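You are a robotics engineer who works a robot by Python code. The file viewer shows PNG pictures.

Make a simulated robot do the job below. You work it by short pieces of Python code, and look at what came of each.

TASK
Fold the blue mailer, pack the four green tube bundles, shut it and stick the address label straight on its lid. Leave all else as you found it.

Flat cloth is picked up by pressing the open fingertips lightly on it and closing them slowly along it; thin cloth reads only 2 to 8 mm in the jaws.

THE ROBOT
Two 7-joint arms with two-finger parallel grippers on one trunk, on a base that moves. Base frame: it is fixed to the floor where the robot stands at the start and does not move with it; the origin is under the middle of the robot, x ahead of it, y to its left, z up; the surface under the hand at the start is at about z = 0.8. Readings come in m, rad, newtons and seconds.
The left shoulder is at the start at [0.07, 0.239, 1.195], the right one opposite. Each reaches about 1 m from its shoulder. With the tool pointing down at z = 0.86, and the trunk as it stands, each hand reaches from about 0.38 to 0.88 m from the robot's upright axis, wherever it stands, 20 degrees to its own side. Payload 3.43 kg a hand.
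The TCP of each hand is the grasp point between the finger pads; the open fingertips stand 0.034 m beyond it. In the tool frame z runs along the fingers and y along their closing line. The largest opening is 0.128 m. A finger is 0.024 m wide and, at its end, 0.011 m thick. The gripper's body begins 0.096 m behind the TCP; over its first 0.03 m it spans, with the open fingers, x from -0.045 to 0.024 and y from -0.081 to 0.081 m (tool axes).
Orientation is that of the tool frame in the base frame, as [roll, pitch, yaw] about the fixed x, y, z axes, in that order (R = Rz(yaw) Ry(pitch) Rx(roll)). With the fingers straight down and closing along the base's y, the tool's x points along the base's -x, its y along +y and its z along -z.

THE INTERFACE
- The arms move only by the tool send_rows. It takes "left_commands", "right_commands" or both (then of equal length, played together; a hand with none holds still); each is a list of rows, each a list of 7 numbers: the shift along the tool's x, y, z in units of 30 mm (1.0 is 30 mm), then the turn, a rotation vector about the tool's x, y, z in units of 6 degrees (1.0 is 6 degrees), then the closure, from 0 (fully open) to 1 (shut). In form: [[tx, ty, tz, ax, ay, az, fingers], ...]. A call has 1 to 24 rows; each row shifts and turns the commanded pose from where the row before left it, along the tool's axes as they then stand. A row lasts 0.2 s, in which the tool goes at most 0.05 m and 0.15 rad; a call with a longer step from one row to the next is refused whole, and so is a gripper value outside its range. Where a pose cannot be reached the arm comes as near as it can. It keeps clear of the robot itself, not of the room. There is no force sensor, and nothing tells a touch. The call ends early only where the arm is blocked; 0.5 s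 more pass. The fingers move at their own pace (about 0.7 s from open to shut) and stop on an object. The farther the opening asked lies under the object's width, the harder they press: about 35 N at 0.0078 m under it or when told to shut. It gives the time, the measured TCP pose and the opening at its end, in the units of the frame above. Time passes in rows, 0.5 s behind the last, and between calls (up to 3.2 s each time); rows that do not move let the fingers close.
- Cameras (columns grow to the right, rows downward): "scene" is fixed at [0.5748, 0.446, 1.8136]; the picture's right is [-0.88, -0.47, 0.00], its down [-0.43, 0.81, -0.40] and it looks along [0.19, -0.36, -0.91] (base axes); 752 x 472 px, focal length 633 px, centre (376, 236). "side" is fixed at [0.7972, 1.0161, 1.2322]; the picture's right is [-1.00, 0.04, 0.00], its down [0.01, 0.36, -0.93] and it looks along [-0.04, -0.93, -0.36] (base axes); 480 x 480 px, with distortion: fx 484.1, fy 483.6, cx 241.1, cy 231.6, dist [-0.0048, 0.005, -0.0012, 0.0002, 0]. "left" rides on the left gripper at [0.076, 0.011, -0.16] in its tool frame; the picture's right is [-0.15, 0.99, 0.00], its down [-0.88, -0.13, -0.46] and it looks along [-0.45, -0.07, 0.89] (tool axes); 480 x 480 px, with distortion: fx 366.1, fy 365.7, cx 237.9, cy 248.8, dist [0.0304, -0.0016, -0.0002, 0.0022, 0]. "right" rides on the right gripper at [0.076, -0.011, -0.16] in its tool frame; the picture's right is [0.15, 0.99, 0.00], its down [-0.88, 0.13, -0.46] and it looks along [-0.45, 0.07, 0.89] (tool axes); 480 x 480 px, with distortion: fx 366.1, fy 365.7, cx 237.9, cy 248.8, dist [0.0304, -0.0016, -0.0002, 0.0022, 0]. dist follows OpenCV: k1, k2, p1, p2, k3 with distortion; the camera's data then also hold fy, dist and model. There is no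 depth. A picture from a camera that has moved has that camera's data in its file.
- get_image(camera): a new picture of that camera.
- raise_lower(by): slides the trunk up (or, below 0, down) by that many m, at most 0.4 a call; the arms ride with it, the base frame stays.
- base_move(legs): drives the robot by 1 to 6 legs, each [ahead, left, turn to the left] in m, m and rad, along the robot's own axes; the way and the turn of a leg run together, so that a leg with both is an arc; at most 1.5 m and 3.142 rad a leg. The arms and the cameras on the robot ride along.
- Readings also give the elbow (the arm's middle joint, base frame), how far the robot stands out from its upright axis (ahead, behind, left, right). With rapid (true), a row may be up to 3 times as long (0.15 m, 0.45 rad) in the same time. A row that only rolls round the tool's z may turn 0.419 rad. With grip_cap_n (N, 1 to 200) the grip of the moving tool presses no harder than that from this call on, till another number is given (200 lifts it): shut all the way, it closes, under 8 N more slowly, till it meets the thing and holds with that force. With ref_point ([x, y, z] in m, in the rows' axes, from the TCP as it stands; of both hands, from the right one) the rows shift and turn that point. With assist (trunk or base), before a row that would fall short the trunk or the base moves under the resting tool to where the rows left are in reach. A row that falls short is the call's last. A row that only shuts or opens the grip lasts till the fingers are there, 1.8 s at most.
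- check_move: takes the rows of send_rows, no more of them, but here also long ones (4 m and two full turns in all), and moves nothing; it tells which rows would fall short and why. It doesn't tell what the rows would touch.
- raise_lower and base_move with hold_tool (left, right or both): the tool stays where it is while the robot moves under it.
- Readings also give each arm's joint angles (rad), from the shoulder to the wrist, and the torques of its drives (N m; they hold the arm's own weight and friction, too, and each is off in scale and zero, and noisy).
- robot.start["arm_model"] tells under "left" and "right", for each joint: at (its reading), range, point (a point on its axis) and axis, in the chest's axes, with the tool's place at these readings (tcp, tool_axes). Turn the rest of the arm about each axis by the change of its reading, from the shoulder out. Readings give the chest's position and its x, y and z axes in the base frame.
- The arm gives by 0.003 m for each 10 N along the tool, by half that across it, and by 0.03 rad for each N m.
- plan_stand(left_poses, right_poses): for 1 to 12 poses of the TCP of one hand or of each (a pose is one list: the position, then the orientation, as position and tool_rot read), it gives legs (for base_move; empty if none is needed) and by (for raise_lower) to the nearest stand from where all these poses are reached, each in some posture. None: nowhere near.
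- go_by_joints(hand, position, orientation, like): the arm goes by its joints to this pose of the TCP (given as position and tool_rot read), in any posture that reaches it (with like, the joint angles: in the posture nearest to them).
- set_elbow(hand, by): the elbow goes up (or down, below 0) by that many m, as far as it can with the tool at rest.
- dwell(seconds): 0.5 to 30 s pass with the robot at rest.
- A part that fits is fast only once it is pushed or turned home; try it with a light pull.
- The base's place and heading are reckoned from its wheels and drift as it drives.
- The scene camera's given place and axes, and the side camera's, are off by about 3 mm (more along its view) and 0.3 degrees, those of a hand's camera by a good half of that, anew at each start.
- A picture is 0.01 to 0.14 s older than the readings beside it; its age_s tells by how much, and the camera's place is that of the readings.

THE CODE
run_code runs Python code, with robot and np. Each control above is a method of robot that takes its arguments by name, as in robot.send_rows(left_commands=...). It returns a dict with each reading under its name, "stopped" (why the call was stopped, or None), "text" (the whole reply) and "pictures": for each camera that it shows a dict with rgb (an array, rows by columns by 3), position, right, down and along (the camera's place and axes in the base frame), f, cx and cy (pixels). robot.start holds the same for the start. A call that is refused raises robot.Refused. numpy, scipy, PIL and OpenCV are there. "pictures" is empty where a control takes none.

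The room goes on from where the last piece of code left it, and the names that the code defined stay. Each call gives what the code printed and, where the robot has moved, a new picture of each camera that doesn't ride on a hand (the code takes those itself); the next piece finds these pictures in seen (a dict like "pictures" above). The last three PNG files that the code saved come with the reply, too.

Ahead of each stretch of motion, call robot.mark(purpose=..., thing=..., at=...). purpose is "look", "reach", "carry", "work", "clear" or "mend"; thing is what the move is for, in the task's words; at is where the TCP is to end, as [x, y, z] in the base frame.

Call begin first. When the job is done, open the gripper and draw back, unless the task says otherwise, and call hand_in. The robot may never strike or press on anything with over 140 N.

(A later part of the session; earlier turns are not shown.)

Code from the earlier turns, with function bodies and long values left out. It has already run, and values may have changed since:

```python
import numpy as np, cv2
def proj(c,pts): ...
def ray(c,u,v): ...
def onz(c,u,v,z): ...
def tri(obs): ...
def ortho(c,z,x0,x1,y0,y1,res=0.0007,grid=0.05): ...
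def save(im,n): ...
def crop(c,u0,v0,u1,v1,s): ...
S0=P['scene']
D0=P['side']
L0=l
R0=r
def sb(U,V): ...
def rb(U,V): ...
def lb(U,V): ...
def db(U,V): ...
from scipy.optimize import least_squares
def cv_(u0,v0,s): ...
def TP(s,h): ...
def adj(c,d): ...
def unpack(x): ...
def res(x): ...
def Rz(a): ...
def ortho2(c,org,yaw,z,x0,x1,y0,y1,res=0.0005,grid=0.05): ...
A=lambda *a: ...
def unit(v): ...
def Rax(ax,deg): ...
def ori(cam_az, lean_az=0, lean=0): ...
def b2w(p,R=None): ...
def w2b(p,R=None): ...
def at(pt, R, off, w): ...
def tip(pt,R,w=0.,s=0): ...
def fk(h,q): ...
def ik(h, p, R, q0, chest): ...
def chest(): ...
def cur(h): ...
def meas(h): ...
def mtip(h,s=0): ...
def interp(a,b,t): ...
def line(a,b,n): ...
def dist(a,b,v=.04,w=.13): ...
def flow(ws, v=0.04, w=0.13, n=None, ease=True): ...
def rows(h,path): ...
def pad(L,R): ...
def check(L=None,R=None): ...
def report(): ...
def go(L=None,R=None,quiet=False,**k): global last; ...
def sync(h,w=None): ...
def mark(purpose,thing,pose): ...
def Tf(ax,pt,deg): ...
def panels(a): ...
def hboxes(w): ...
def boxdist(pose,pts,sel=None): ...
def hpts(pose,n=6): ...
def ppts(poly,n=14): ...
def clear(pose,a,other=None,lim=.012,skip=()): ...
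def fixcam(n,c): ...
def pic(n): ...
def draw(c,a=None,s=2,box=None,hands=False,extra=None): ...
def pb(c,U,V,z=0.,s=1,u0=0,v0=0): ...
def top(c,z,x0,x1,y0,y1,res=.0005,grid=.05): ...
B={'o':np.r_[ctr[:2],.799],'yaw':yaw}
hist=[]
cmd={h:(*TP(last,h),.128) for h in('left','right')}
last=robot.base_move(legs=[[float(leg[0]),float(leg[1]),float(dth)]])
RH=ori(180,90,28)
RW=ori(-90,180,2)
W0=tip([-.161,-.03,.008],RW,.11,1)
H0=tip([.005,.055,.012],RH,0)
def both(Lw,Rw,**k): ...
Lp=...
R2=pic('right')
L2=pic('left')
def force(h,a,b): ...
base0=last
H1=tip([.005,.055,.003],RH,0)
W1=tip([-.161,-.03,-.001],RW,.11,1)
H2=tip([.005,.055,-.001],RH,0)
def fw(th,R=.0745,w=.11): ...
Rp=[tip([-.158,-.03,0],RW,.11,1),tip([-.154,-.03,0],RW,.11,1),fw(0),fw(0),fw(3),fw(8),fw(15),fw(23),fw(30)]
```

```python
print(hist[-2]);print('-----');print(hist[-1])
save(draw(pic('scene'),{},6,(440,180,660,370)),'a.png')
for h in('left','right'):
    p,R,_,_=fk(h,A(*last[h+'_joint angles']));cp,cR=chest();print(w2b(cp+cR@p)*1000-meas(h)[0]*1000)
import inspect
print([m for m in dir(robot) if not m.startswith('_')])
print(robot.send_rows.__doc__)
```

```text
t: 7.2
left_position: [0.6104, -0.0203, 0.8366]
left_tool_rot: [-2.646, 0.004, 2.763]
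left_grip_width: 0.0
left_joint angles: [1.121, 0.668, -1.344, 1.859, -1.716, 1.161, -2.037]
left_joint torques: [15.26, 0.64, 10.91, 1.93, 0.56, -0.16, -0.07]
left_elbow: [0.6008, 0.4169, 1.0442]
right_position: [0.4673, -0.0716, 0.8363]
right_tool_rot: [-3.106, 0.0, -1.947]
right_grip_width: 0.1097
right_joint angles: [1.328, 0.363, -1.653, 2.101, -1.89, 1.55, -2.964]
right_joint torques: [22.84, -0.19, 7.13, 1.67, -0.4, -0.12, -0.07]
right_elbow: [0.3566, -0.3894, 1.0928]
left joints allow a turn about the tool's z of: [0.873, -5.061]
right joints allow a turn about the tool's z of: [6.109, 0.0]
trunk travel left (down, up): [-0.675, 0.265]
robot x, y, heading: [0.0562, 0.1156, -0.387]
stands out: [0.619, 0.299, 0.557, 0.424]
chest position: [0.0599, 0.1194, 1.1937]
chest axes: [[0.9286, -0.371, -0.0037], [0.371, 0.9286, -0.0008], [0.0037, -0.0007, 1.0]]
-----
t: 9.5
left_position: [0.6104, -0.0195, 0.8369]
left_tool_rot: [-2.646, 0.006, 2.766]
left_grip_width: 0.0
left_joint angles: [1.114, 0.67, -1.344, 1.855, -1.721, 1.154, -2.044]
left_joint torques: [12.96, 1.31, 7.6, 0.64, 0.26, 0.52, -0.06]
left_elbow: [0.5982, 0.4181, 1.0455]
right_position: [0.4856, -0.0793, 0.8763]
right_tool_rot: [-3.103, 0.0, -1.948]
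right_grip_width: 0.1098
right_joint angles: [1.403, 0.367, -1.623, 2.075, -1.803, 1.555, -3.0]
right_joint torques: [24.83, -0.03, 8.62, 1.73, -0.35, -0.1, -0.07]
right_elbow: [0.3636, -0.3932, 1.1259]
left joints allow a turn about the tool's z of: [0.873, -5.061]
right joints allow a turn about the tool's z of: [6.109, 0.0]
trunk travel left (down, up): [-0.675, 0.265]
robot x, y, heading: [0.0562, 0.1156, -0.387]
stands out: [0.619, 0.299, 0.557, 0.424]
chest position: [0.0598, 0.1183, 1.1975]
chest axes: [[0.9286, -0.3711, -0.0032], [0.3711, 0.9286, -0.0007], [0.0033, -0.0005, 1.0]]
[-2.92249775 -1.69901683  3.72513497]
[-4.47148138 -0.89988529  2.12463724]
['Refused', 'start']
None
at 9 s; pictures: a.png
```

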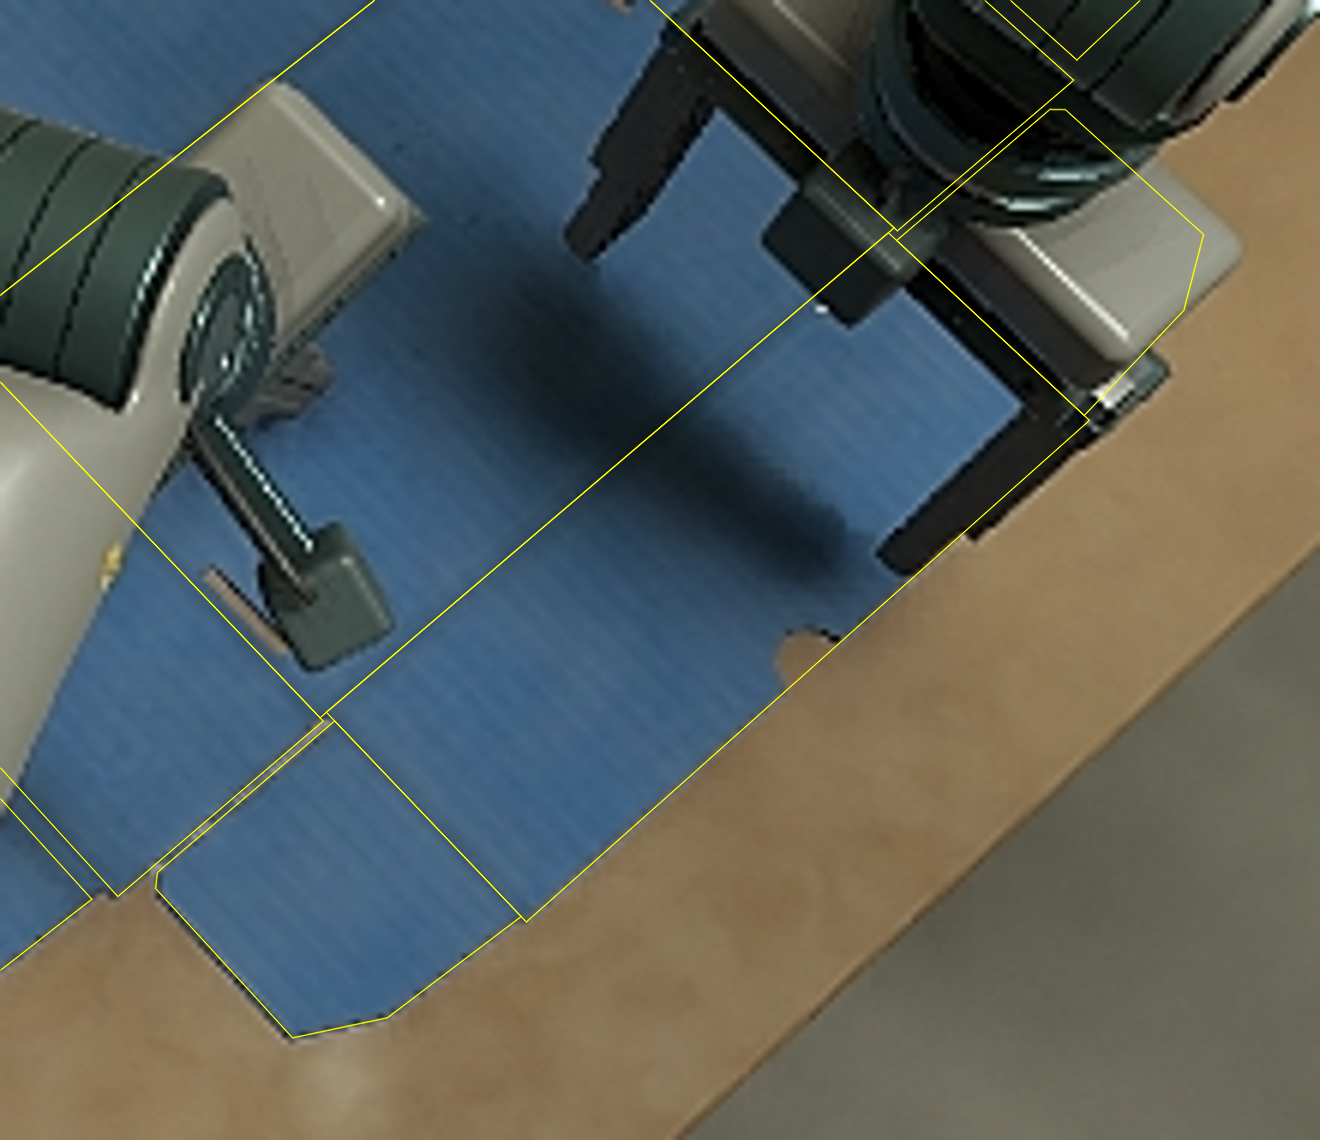

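```python
sync('right')
RW=ori(-97,180,2)
Rp=flow([cur('right'),tip([-.159,-.03,.015],RW,.11,1),tip([-.160,-.03,.003],RW,.11,1)],v=.015)
mark('mend','blue mailer front wall',Rp[-1])
go(None,Rp);base1=last
print(mtip('right',1),last['chest position'],force('left',base0,last),force('right',base0,last))
```

```text
left tcp [ 5.2 69.9 36.9] err [ 0.2 -1.   7.9] rot [-0.4 -0.3  0. ] w 0.0 q [ 1.11  0.67 -1.34  1.86 -1.72  1.15 -2.04] tq [13.03, 1.46, 7.48, 0.94, 0.23, 0.42, -0.06]
right tcp [-108.   -36.    37.8] err [-1.4  0.7 -1.1] rot [0.  0.3 0.1] w 0.1098 q [ 1.33  0.38 -1.66  2.1  -1.88  1.54 -2.86] tq [23.83, -1.08, 8.82, 1.63, -0.49, -0.15, -0.09]
[-0.16154319 -0.02941033  0.00224466] [0.0599, 0.1182, 1.1974] [-0.9  3.1 12.1] [-0.6 -0.9  2.2]
at 11 s; pictures: scene, side
```

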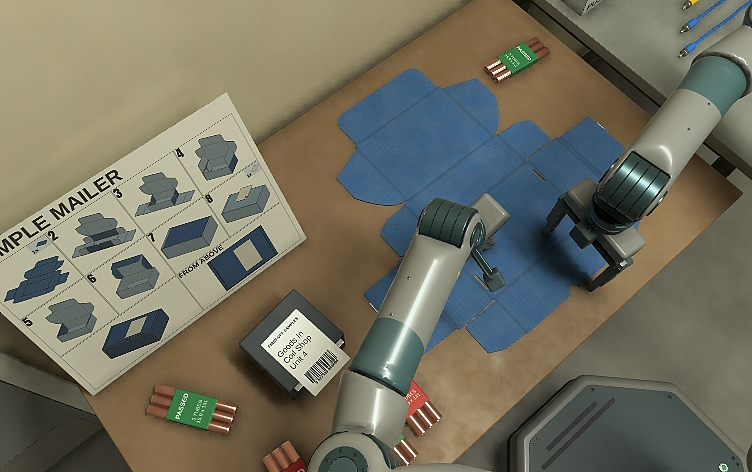

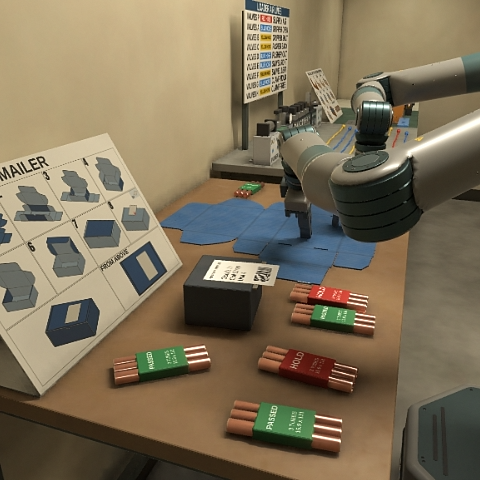

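```python
def go(L=None,R=None,quiet=False,**k):
    global last
    L,R=pad(L,R);n=len(L or R);nch=-(-n//24);sz=-(-n//nch)
    for i in range(0,n,sz):
        kw=dict(k)
        for h,pa in(('left',L),('right',R)):
            if pa: sync(h);kw[h+'_commands']=rows(h,pa[i:i+sz])
        last=robot.send_rows(**kw);hist.append(last['text'])
        for h,pa in(('left',L),('right',R)):
            if pa: e=pa[i:i+sz][-1];cmd[h]=(*b2w(e[0],e[1]),e[2])
        if last['stopped']:
            print('STOPPED',last['stopped'],last['text']);report();raise RuntimeError('stopped')
    if not quiet: report()
def now(h): p,R=meas(h);return (p,R,cmd[h][2])
Rp=[tip([-.159,-.03,-.0005],RW,.11,1),tip([-.1555,-.03,-.0005],RW,.11,1),tip([-.1525,-.03,-.0005],RW,.11,1)]
mark('work','blue mailer front wall',Rp[-1])
go(None,Rp)
print(mtip('right',1),last['chest position'],force('left',base1,last),force('right',base1,last))
save(draw(pic('right'),None,8,(260,150,400,290)),'a.png')
```

```text
left tcp [ 5.2 69.9 36.9] err [ 0.2 -1.   7.9] rot [-0.4 -0.5  0. ] w 0.0 q [ 1.11  0.67 -1.34  1.85 -1.72  1.15 -2.04] tq [13.36, 1.41, 7.71, 1.33, 0.48, 0.5, -0.06]
right tcp [-101.9  -36.    34.9] err [-2.8  0.7 -0.5] rot [0.1 0.6 0.1] w 0.1109 q [ 1.33  0.38 -1.66  2.08 -1.88  1.53 -2.88] tq [24.99, 1.03, 7.95, -0.16, -1.84, 0.36, -0.11]
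[-0.156116   -0.02924315 -0.0004528 ] [0.0595, 0.119, 1.1961] [ 1.  -0.5 -1.3] [-5.2  1.3  3. ]
at 12 s; pictures: scene, side, a.png
```

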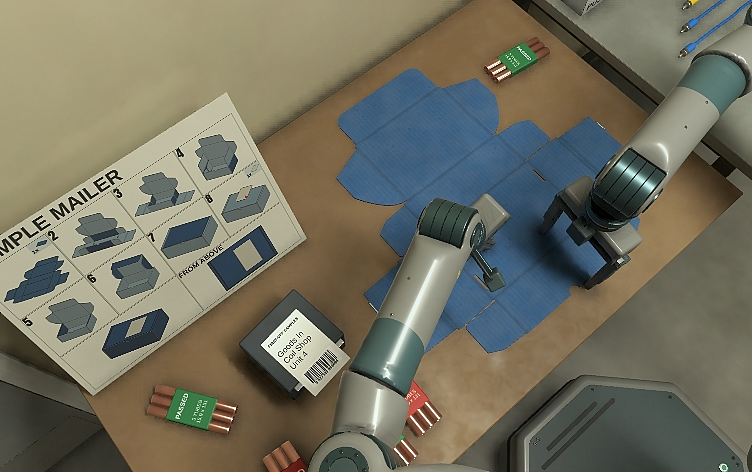

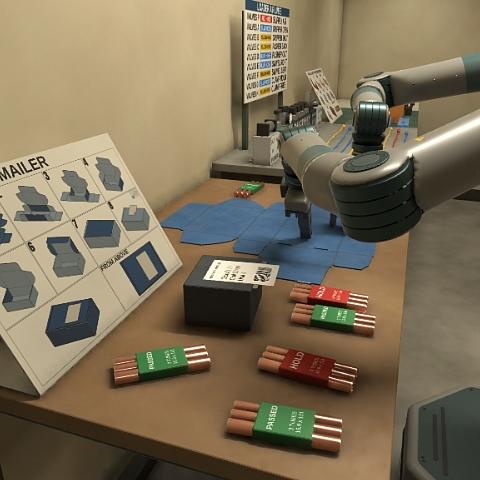

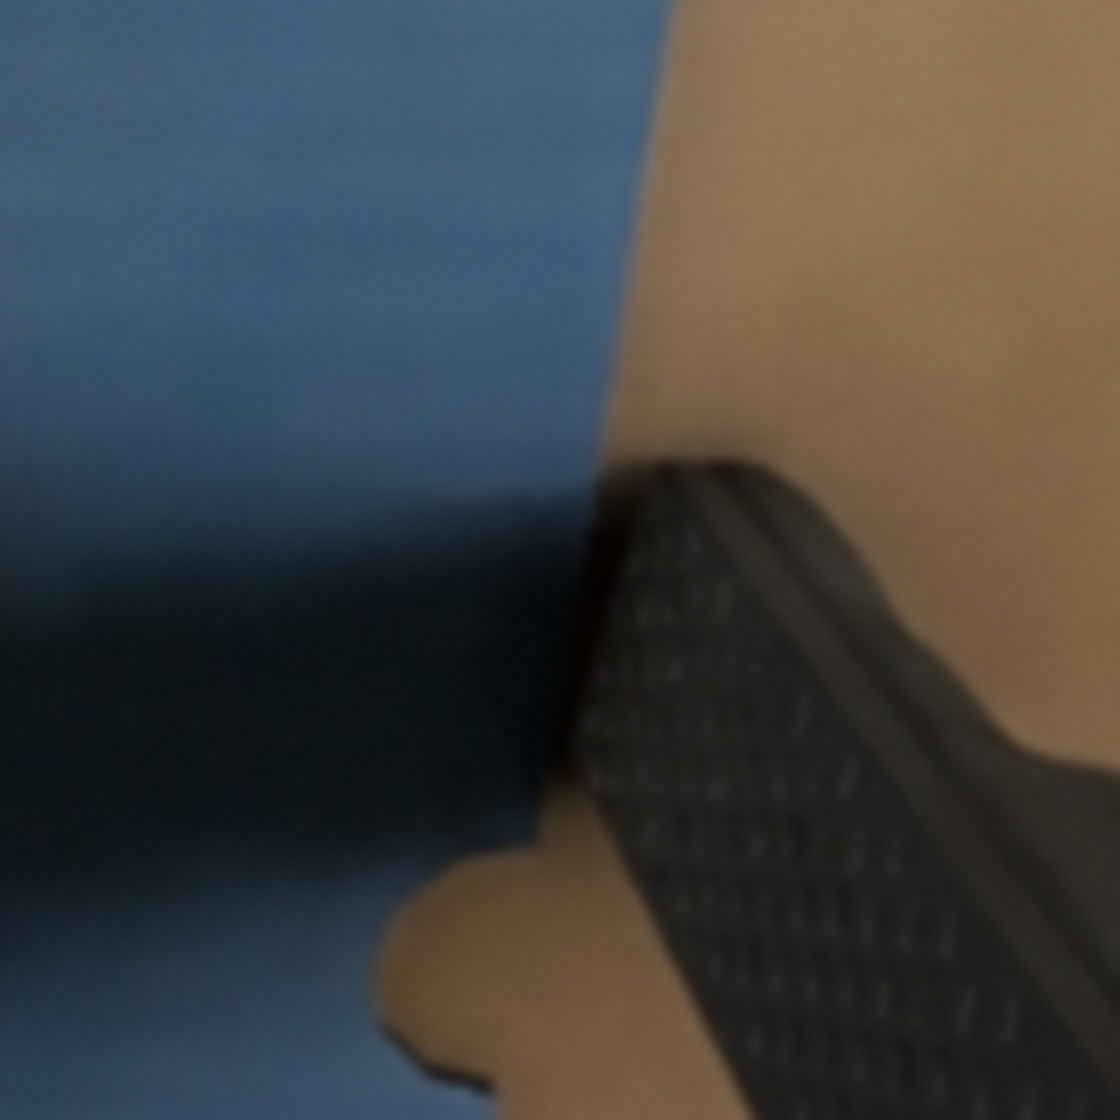

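```python
def fw(th,R=.0728,w=.11): t=np.radians(th);return tip([-.0767-R*np.cos(t),-.03,R*np.sin(t)],RW,w,1)
Rp=[fw(0,.075),fw(0),fw(0),fw(3),fw(8),fw(15,.0732),fw(24,.0737),fw(34,.0745),fw(44,.075),fw(53,.0755),fw(60,.076)]
mark('work','blue mailer front wall',Rp[-1])
go(None,Rp)
print(mtip('right',1),last['chest position'],force('left',base1,last),force('right',base1,last))
save(draw(pic('right'),{'F':60},2),'a.png');save(draw(pic('scene'),{'F':60},5,(420,160,680,380)),'b.png')
```

```text
left tcp [ 8.1 68.7 36.3] err [ 3.1 -2.3  7.3] rot [-0.4 -0.6  0. ] w 0.0 q [ 1.11  0.67 -1.34  1.86 -1.72  1.15 -2.04] tq [12.49, 1.29, 6.49, 2.85, 1.21, 0.72, -0.05]
right tcp [-59.6 -38.  102.3] err [ 1.7 -1.3  0.6] rot [-0.1 -0.7 -0.2] w 0.1101 q [ 1.44  0.38 -1.58  2.02 -1.75  1.58 -2.96] tq [26.18, -0.17, 9.55, 1.15, -0.49, 0.1, -0.04]
[-0.11257433 -0.03114719  0.0657198 ] [0.0605, 0.1187, 1.1964] [ 4.2 -0.4 -1.9] [-0.3  1.2 -4. ]
at 14 s; pictures: scene, side, a.png, b.png
```

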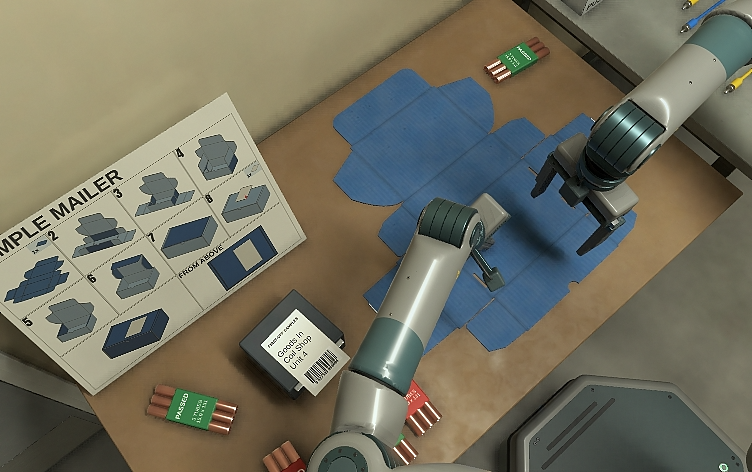

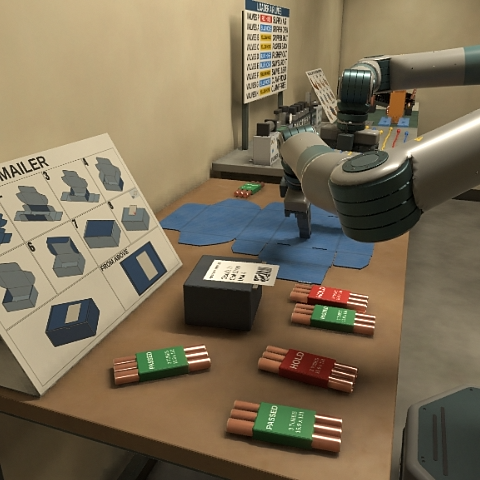

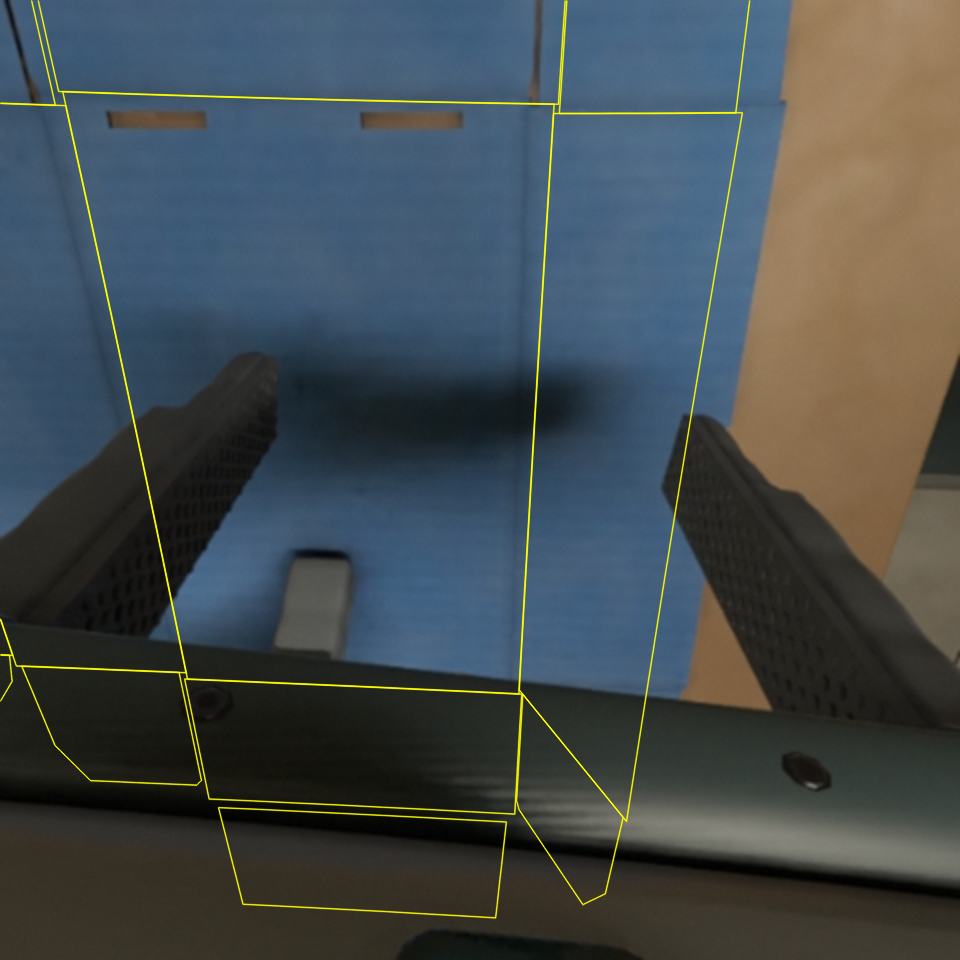

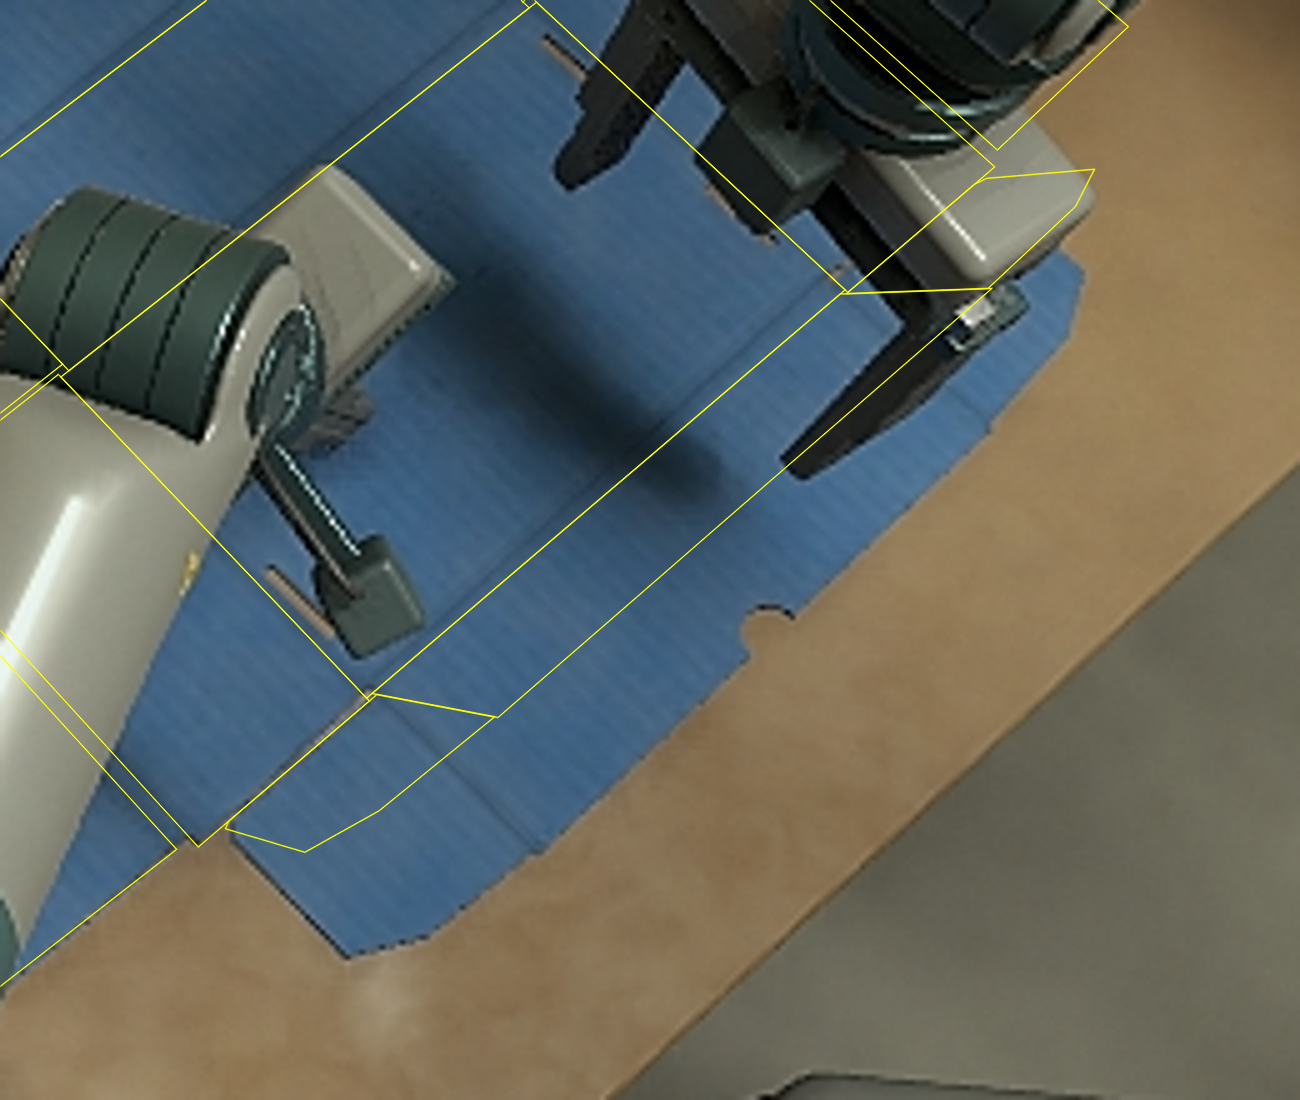

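```python
from scipy.ndimage import map_coordinates,gaussian_filter
def blue(c):
    im=c['rgb'].astype(float);return (im[...,2]-im[...,0])/(im.sum(-1)+30)
def outline(a,names=None,step=.004):
    o=[]
    for n,poly in panels(a).items():
        if names and n not in names: continue
        ce=poly.mean(0)
        for i in range(len(poly)):
            p,q=poly[i-1],poly[i];k=NP.setdefault((n,i),max(1,int(np.linalg.norm(q-p)/step)-1));t=unit(q-p);nn=(p-ce)-t*((p-ce)@t)
            for j in range(k): o.append(np.r_[p+(q-p)*(j+1)/(k+1),unit(nn)])
    return np.array(o)
NP={}
def fit(cs,a,keys=(),pose=True,names=None,rng=(10,5,3),upd=True,dz=False):
    a=dict(a);x=np.r_[0,0,0,0,[a.get(k,0.) for k in keys]];bs=[blue(c) for c in cs]
    def pts(x):
        aa=dict(a);aa.update(zip(keys,x[4:]));o=outline(aa,names);Q=Rz(B['yaw']+x[2]*pose*.01)
        return o[:,:3]@Q.T+b2w(np.r_[x[:2]*pose*.001,x[3]*dz*.001]),o[:,3:]@Q.T
    for rg in rng:
        Pw,Nw=pts(x);M=[]
        for c,b in zip(cs,bs):
            d=Pw-c['position'];ok=(d@c['along'])>.6*np.linalg.norm(d,axis=1)
            uv=proj(c,Pw);n=proj(c,Pw+Nw*.001)-uv;tg=np.gradient(uv,axis=0)
            tg=proj(c,Pw+np.gradient(Pw,axis=0)*.2)-uv;tg/=np.linalg.norm(tg,axis=1)[:,None]+1e-9
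            nn=np.stack([-tg[:,1],tg[:,0]],1);n=nn*np.sign((nn*n).sum(1))[:,None]
            ss=np.arange(-rg-2,rg+2.01,.25);S=uv[:,None]+ss[None,:,None]*n[:,None]
            pr=map_coordinates(b,[S[...,1],S[...,0]],order=1,cval=np.nan);I=[];T=[]
            for i in np.where(ok)[0]:
                r_=pr[i]
                if np.isnan(r_).any() or r_[:6].min()<.1 or r_[-6:].max()>-.1: continue
                m=(r_[:6].mean()+r_[-6:].mean())/2;j=np.where(r_<m)[0][0]
                I.append(i);T.append(uv[i]+n[i]*(ss[j-1]+.25*(r_[j-1]-m)/(r_[j-1]-r_[j])))
            M.append((np.array(I,int),np.array(T).reshape(-1,2),n[I]))
        x00=x.copy()
        def f(x):
            Pw,_=pts(x);return np.concatenate([((proj(c,Pw[I])-T)*n).sum(1) for c,(I,T,n) in zip(cs,M) if len(I)]+[(x-x00)*.02])
        s=least_squares(f,x,loss='cauchy',f_scale=.7);x=s.x
    a.update(zip(keys,x[4:]));print('fit d(mm)',x[:2].round(1),'dyaw',round(np.degrees(x[2]*.01),2),'dz',round(x[3],1),{k:round(a[k],1) for k in keys},[len(m[0]) for m in M],'med',np.median(np.abs(s.fun)).round(2))
    if upd and pose: B['o']=b2w(np.r_[x[:2]*.001,0]);B['yaw']+=x[2]*.01
    return a
S=pic('scene');D=pic('side');Rr_=pic('right')
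Bs=dict(B);fit([fixcam('scene',S0)],{},['F'],upd=False)
fit([S],{},['F'],upd=False);fit([D],{},['F'],upd=False);a=fit([S,D],{},['F'])
fit([Rr_],{},[],upd=False)
save(draw(D,None,10,(270,200,400,290)),'a.png');save(draw(S,a,5,(420,160,680,380)),'b.png');save(draw(D0,None,10,(270,200,400,290)),'c.png')
```

```text
fit d(mm) [-0.1  1. ] dyaw -0.04 dz 0.0 {'F': np.float64(1.1)} [459] med 0.14
fit d(mm) [5.6 1.4] dyaw 1.38 dz 0.0 {'F': np.float64(0.6)} [381] med 0.12
fit d(mm) [4.9 4.6] dyaw 1.34 dz 0.0 {'F': np.float64(0.5)} [292] med 0.12
fit d(mm) [5.6 1.5] dyaw 1.4 dz 0.0 {'F': np.float64(-0.9)} [380, 298] med 0.21
fit d(mm) [ 0.3 -1.2] dyaw -0.23 dz 0.0 {} [44] med 0.09
at 14 s; pictures: a.png, b.png, c.png
```

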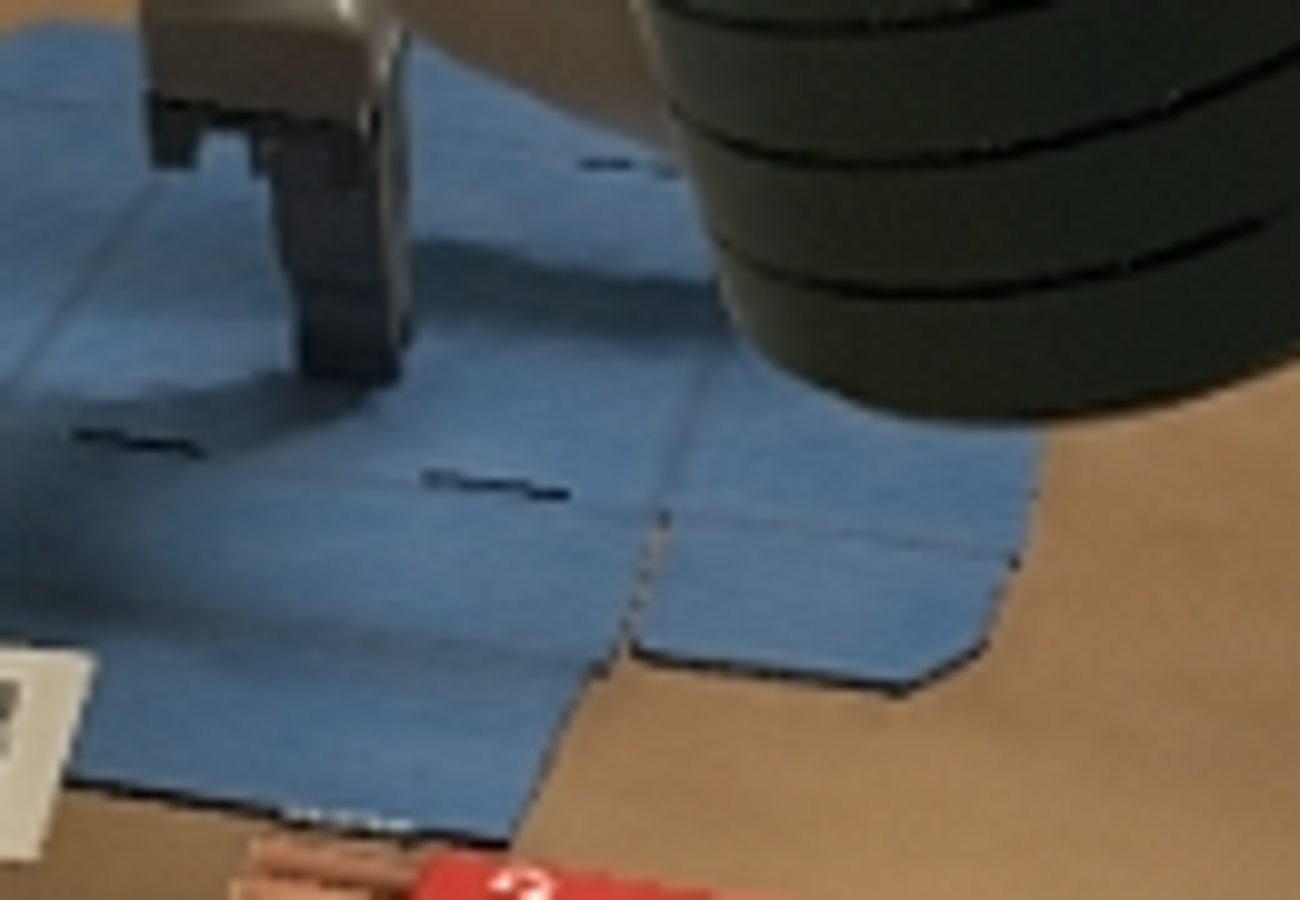

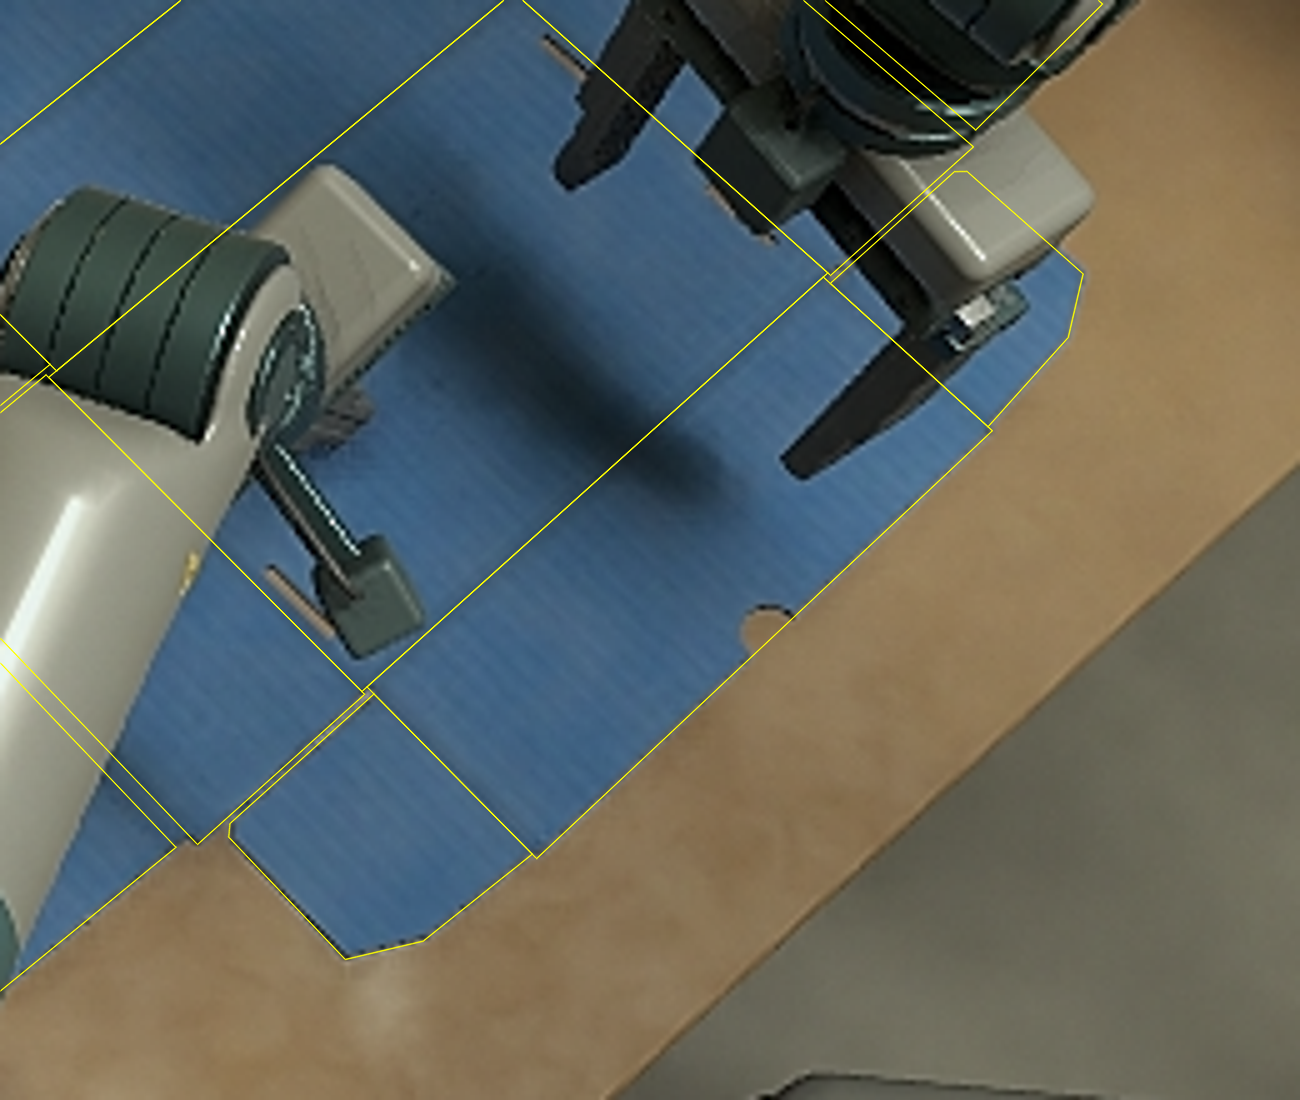

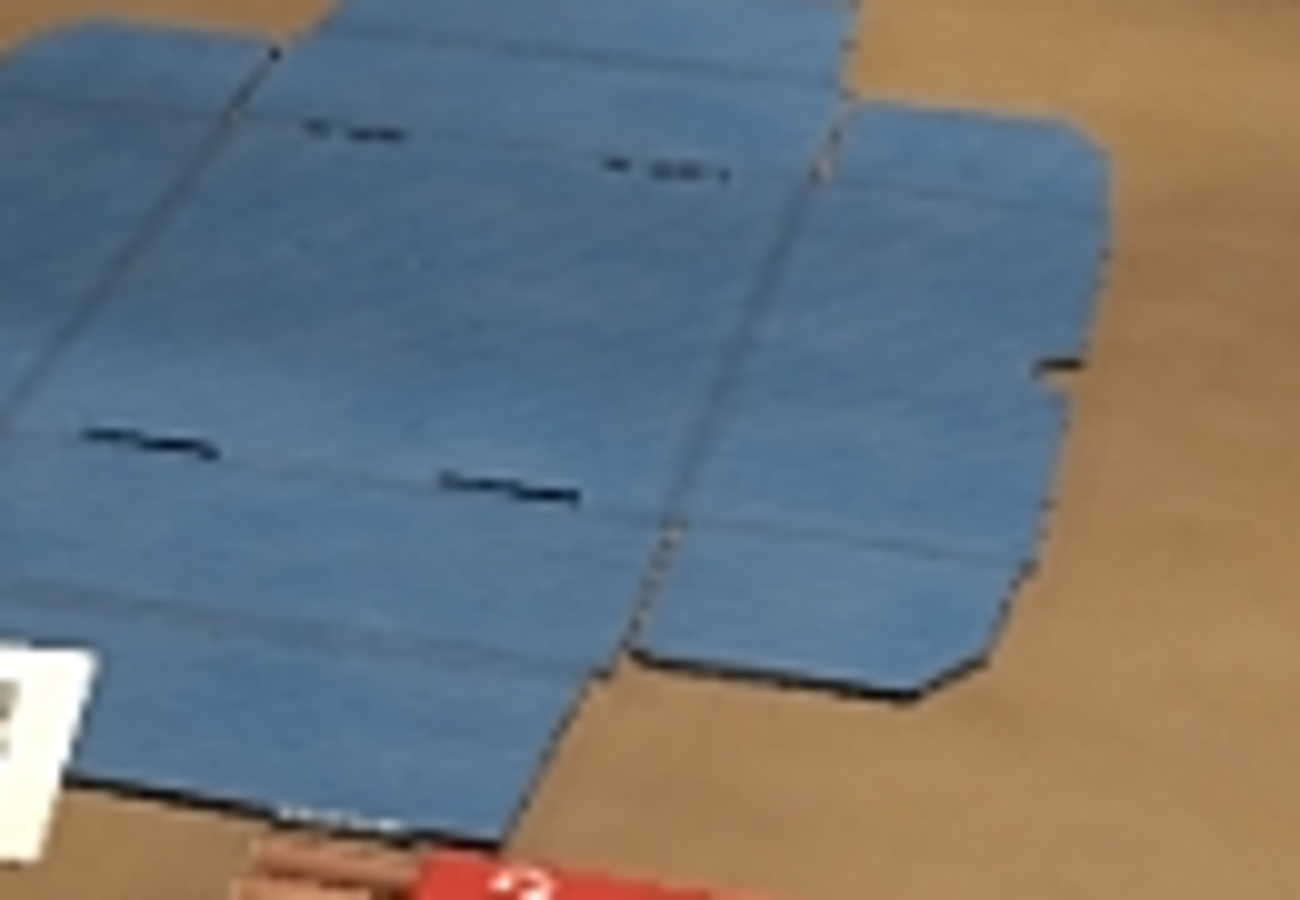

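```python
def go(L=None,R=None,quiet=False,**k):
    global last
    L,R=pad(L,R);n=len(L or R);nch=-(-n//24);sz=-(-n//nch)
    for i in range(0,n,sz):
        kw=dict(k)
        for h,pa in(('left',L),('right',R)):
            if pa: kw[h+'_commands']=rows(h,pa[i:i+sz])
        last=robot.send_rows(**kw);hist.append(last['text'])
        for h,pa in(('left',L),('right',R)):
            if pa: e=pa[i:i+sz][-1];cmd[h]=(*b2w(e[0],e[1]),e[2])
        if last['stopped']:
            print('STOPPED',last['stopped'],last['text']);report();raise RuntimeError('stopped')
    if not quiet: report()
sync('right')
RE=ori(180,-90,3);print(RE.round(2))
E0=tip([-.108,-.1915,.004],RE,.10,-1)
Rp=flow([cur('right'),tip([-.108,-.19,.035],RE,.10,-1),E0],w=.14)
print(len(Rp),min(clear(p,{},now('left'))['hand'][1] for p in Rp))
mark('reach','blue mailer front ear',E0)
go(None,Rp);base1=last;print(mtip('right',-1),last['chest position'])
c=pic('right');fit([c],{},[],upd=False)
save(draw(c,{},3,hands=True),'a.png')
```

```text
[[-1.    0.   -0.  ]
 [ 0.    1.    0.05]
 [ 0.    0.05 -1.  ]]
12 68
left tcp [ 4.1 67.  36.4] err [ 2.9 -2.4  7.4] rot [-0.4 -0.6  0. ] w 0.0 q [ 1.12  0.67 -1.34  1.86 -1.72  1.15 -2.04] tq [12.4, 0.58, 7.07, 2.65, 1.22, 0.53, -0.04]
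right tcp [-106.7 -141.3   41.3] err [1.3 2.  0.7] rot [-0.  -0.1  0. ] w 0.1002 q [ 1.24  0.68 -1.52  2.19 -1.87  1.54 -1.67] tq [22.34, 2.43, 8.28, 1.72, -0.31, -0.07, -0.03]
[-0.10663254 -0.18962464  0.00476161] [0.0603, 0.1185, 1.1953]
fit d(mm) [ 1.5 -3.8] dyaw -0.17 dz 0.0 {} [55] med 0.12
at 17 s; pictures: scene, side, a.png
```

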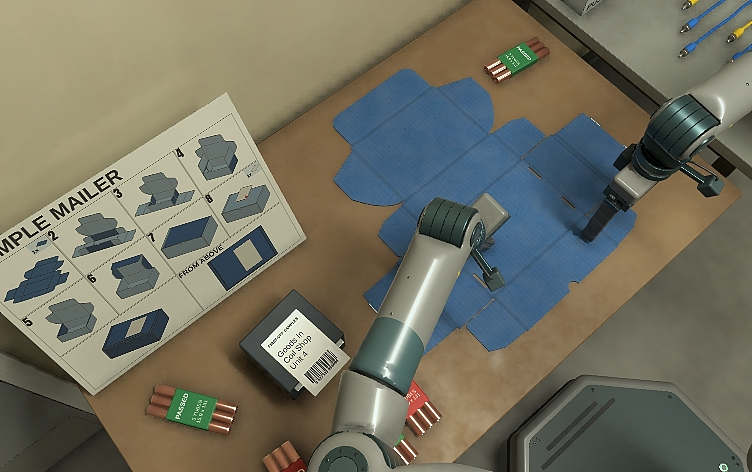

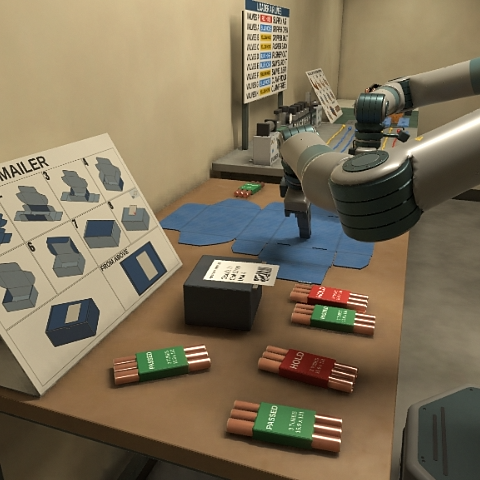

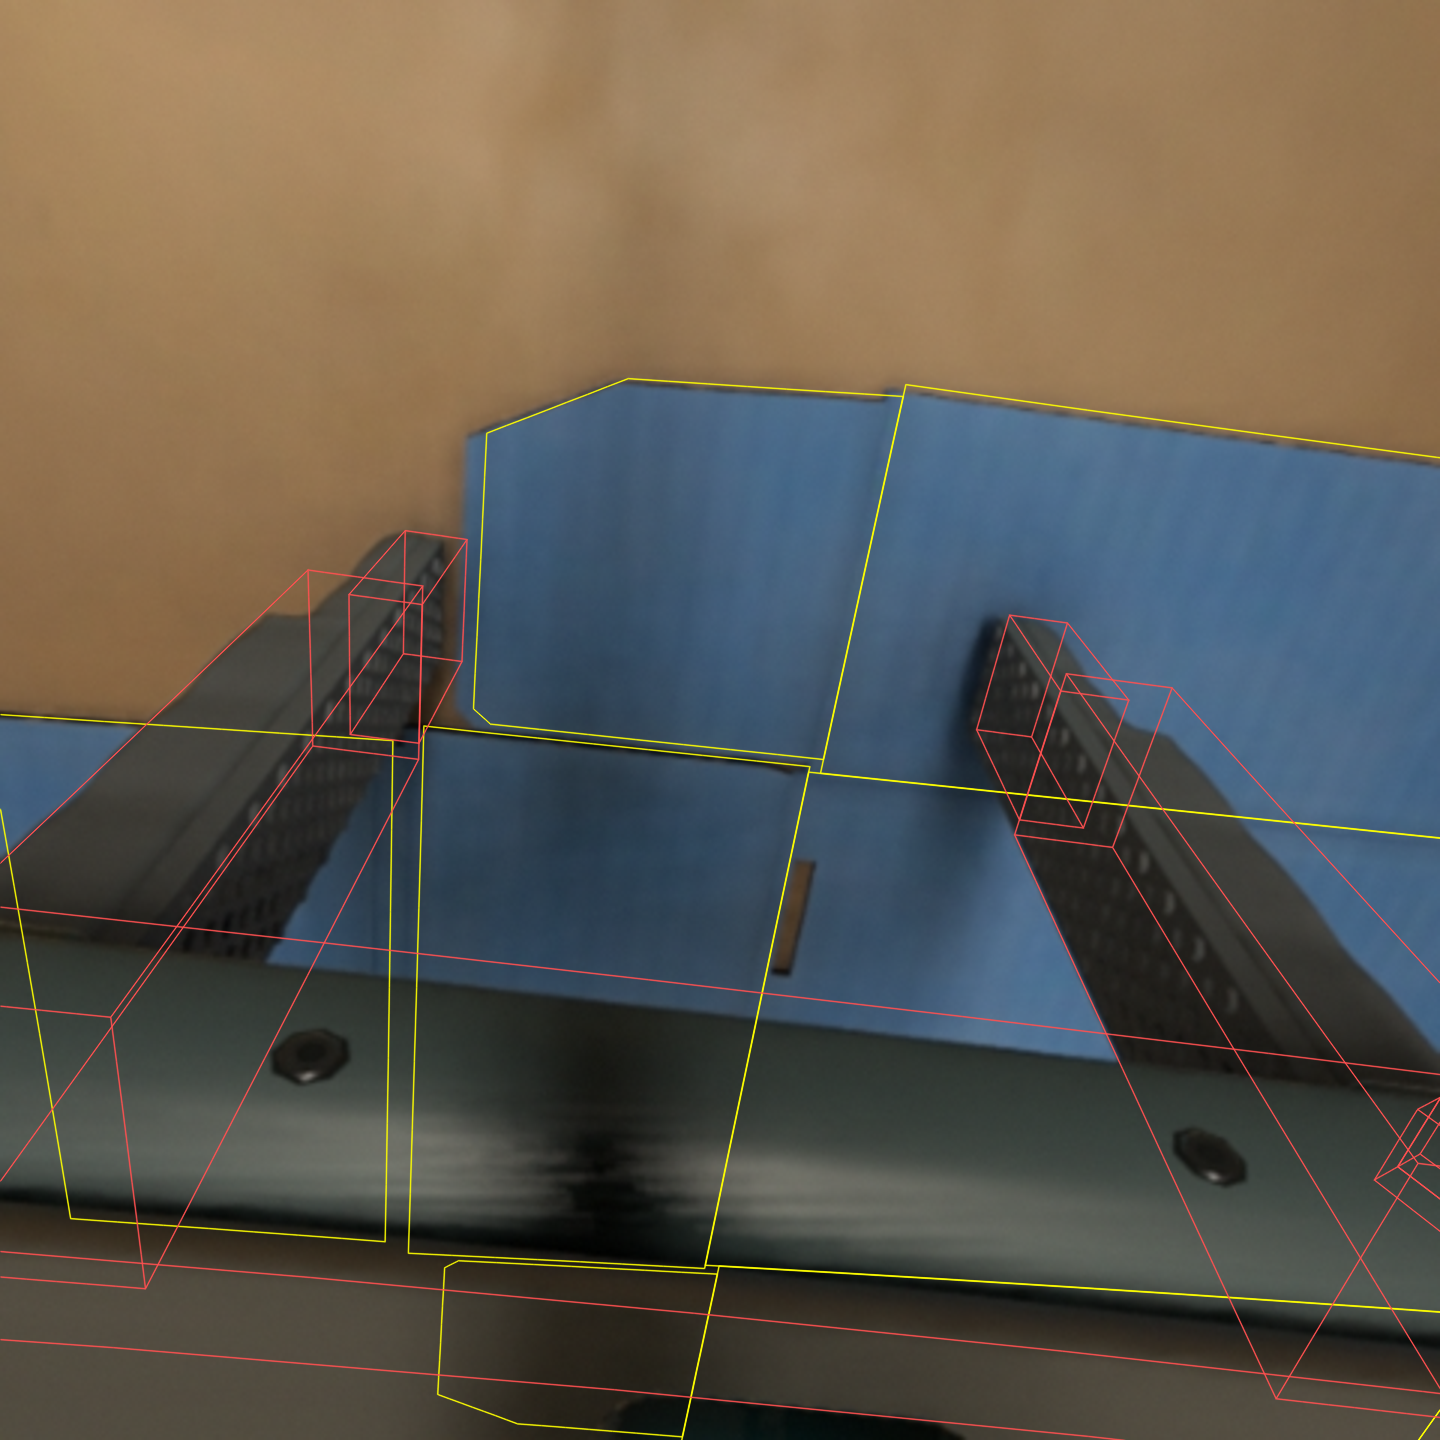

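```python
def camtool(c,p,R): 
    M=np.stack([c['right'],c['down'],c['along']],1);return R.T@(c['position']-p),R.T@M
raw=robot.get_image(camera='right');print(raw['text'],raw['taken'])
c=raw['pictures']['right']
print(camtool(R0,*TP(robot.start,'right')));print(camtool(L0,*TP(robot.start,'left')))
print(camtool(c,*TP(last,'right')))
old=last;last=robot.dwell(seconds=.5);report()
c2=robot.get_image(camera='right')['pictures']['right']
print(camtool(c2,*TP(last,'right')),c['position'],c2['position'],old['right_position'],last['right_position'])
```

```text
taken 
(array([ 0.0756126 , -0.01133918, -0.1595424 ]), array([[ 0.14758207, -0.88021177, -0.45114224],
       [ 0.98901383,  0.13205203,  0.06589378],
       [ 0.00160903, -0.45593968,  0.8899606 ]]))
(array([ 0.0763114 ,  0.01115084, -0.15895433]), array([[-1.45086915e-01, -8.78906849e-01, -4.54437943e-01],
       [ 9.89414079e-01, -1.29093671e-01, -6.63418209e-02],
       [-4.76553272e-04, -4.59282304e-01,  8.88332375e-01]]))
(array([ 0.07631714, -0.0146407 , -0.1613461 ]), array([[ 1.47978184e-01, -8.79399155e-01, -4.52582508e-01],
       [ 9.89026994e-01,  1.31883375e-01,  6.71097813e-02],
       [ 6.56763606e-04, -4.57528428e-01,  8.89197031e-01]]))
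left tcp [ 4.1 67.  36.3] err [ 2.9 -2.4  7.3] rot [-0.4 -0.6  0. ] w 0.0 q [ 1.12  0.67 -1.34  1.86 -1.72  1.15 -2.04] tq [12.48, 0.82, 6.64, 2.57, 1.23, 0.55, -0.03]
right tcp [-106.8 -141.6   41.2] err [1.2 1.7 0.6] rot [-0.  -0.1  0. ] w 0.1002 q [ 1.24  0.68 -1.52  2.19 -1.87  1.54 -1.67] tq [22.92, 2.16, 8.82, 2.65, -0.25, -0.06, 0.01]
(array([ 0.07625759, -0.01450739, -0.16143929]), array([[ 0.14838875, -0.87919272, -0.45281425],
       [ 0.98895226,  0.13245624,  0.06677429],
       [ 0.00125329, -0.45769932,  0.88907981]])) [ 0.357  -0.1743  1.0016] [ 0.3569 -0.1744  1.0016] [0.4367, -0.1791, 0.8413] [0.4365, -0.1793, 0.8412]
at 18 s; pictures: scene, side
```

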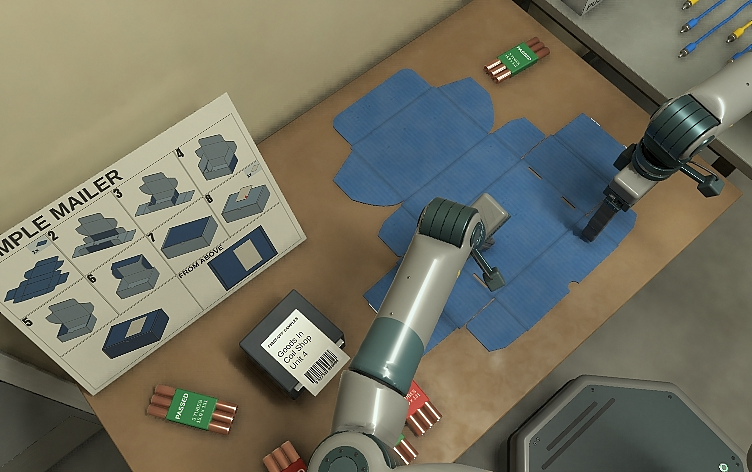

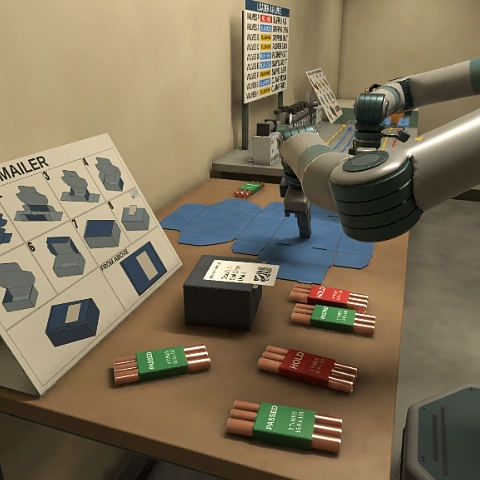

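```python
e=lambda y,z:tip([-.108,y,z],RE,.10,-1)
Rp=[e(-.1905,0),e(-.1885,-.0015),e(-.1858,-.0015),e(-.1858,-.0005),e(-.1858,.0005),e(-.1857,.003),e(-.1852,.008)]
mark('work','blue mailer front ear',Rp[-1])
c0=pic('right');go(None,Rp);print(mtip('right',-1),force('right',base1,last),force('left',base1,last))
c=pic('right')
save(np.hstack([crop(c0,90,100,330,290,4),crop(c,90,100,330,290,4)]),'a.png')
```

```text
left tcp [ 3.7 67.  36.3] err [ 2.6 -2.4  7.3] rot [-0.2 -0.6  0.1] w 0.0 q [ 1.12  0.67 -1.34  1.86 -1.72  1.15 -2.04] tq [12.61, 0.7, 7.39, 2.61, 1.17, 0.35, 0.07]
right tcp [-108.7 -137.7   44.7] err [-0.7 -0.7  0.1] rot [-0.4  0.  -0.1] w 0.1009 q [ 1.24  0.66 -1.52  2.19 -1.87  1.56 -1.66] tq [23.29, -0.86, 10.0, 2.23, -0.46, -1.36, -0.18]
[-0.10874347 -0.18658715  0.00848485] [-0.9 -5.  -1.7] [-0.5  0.3 -0.3]
at 19 s; pictures: scene, side, a.png
```

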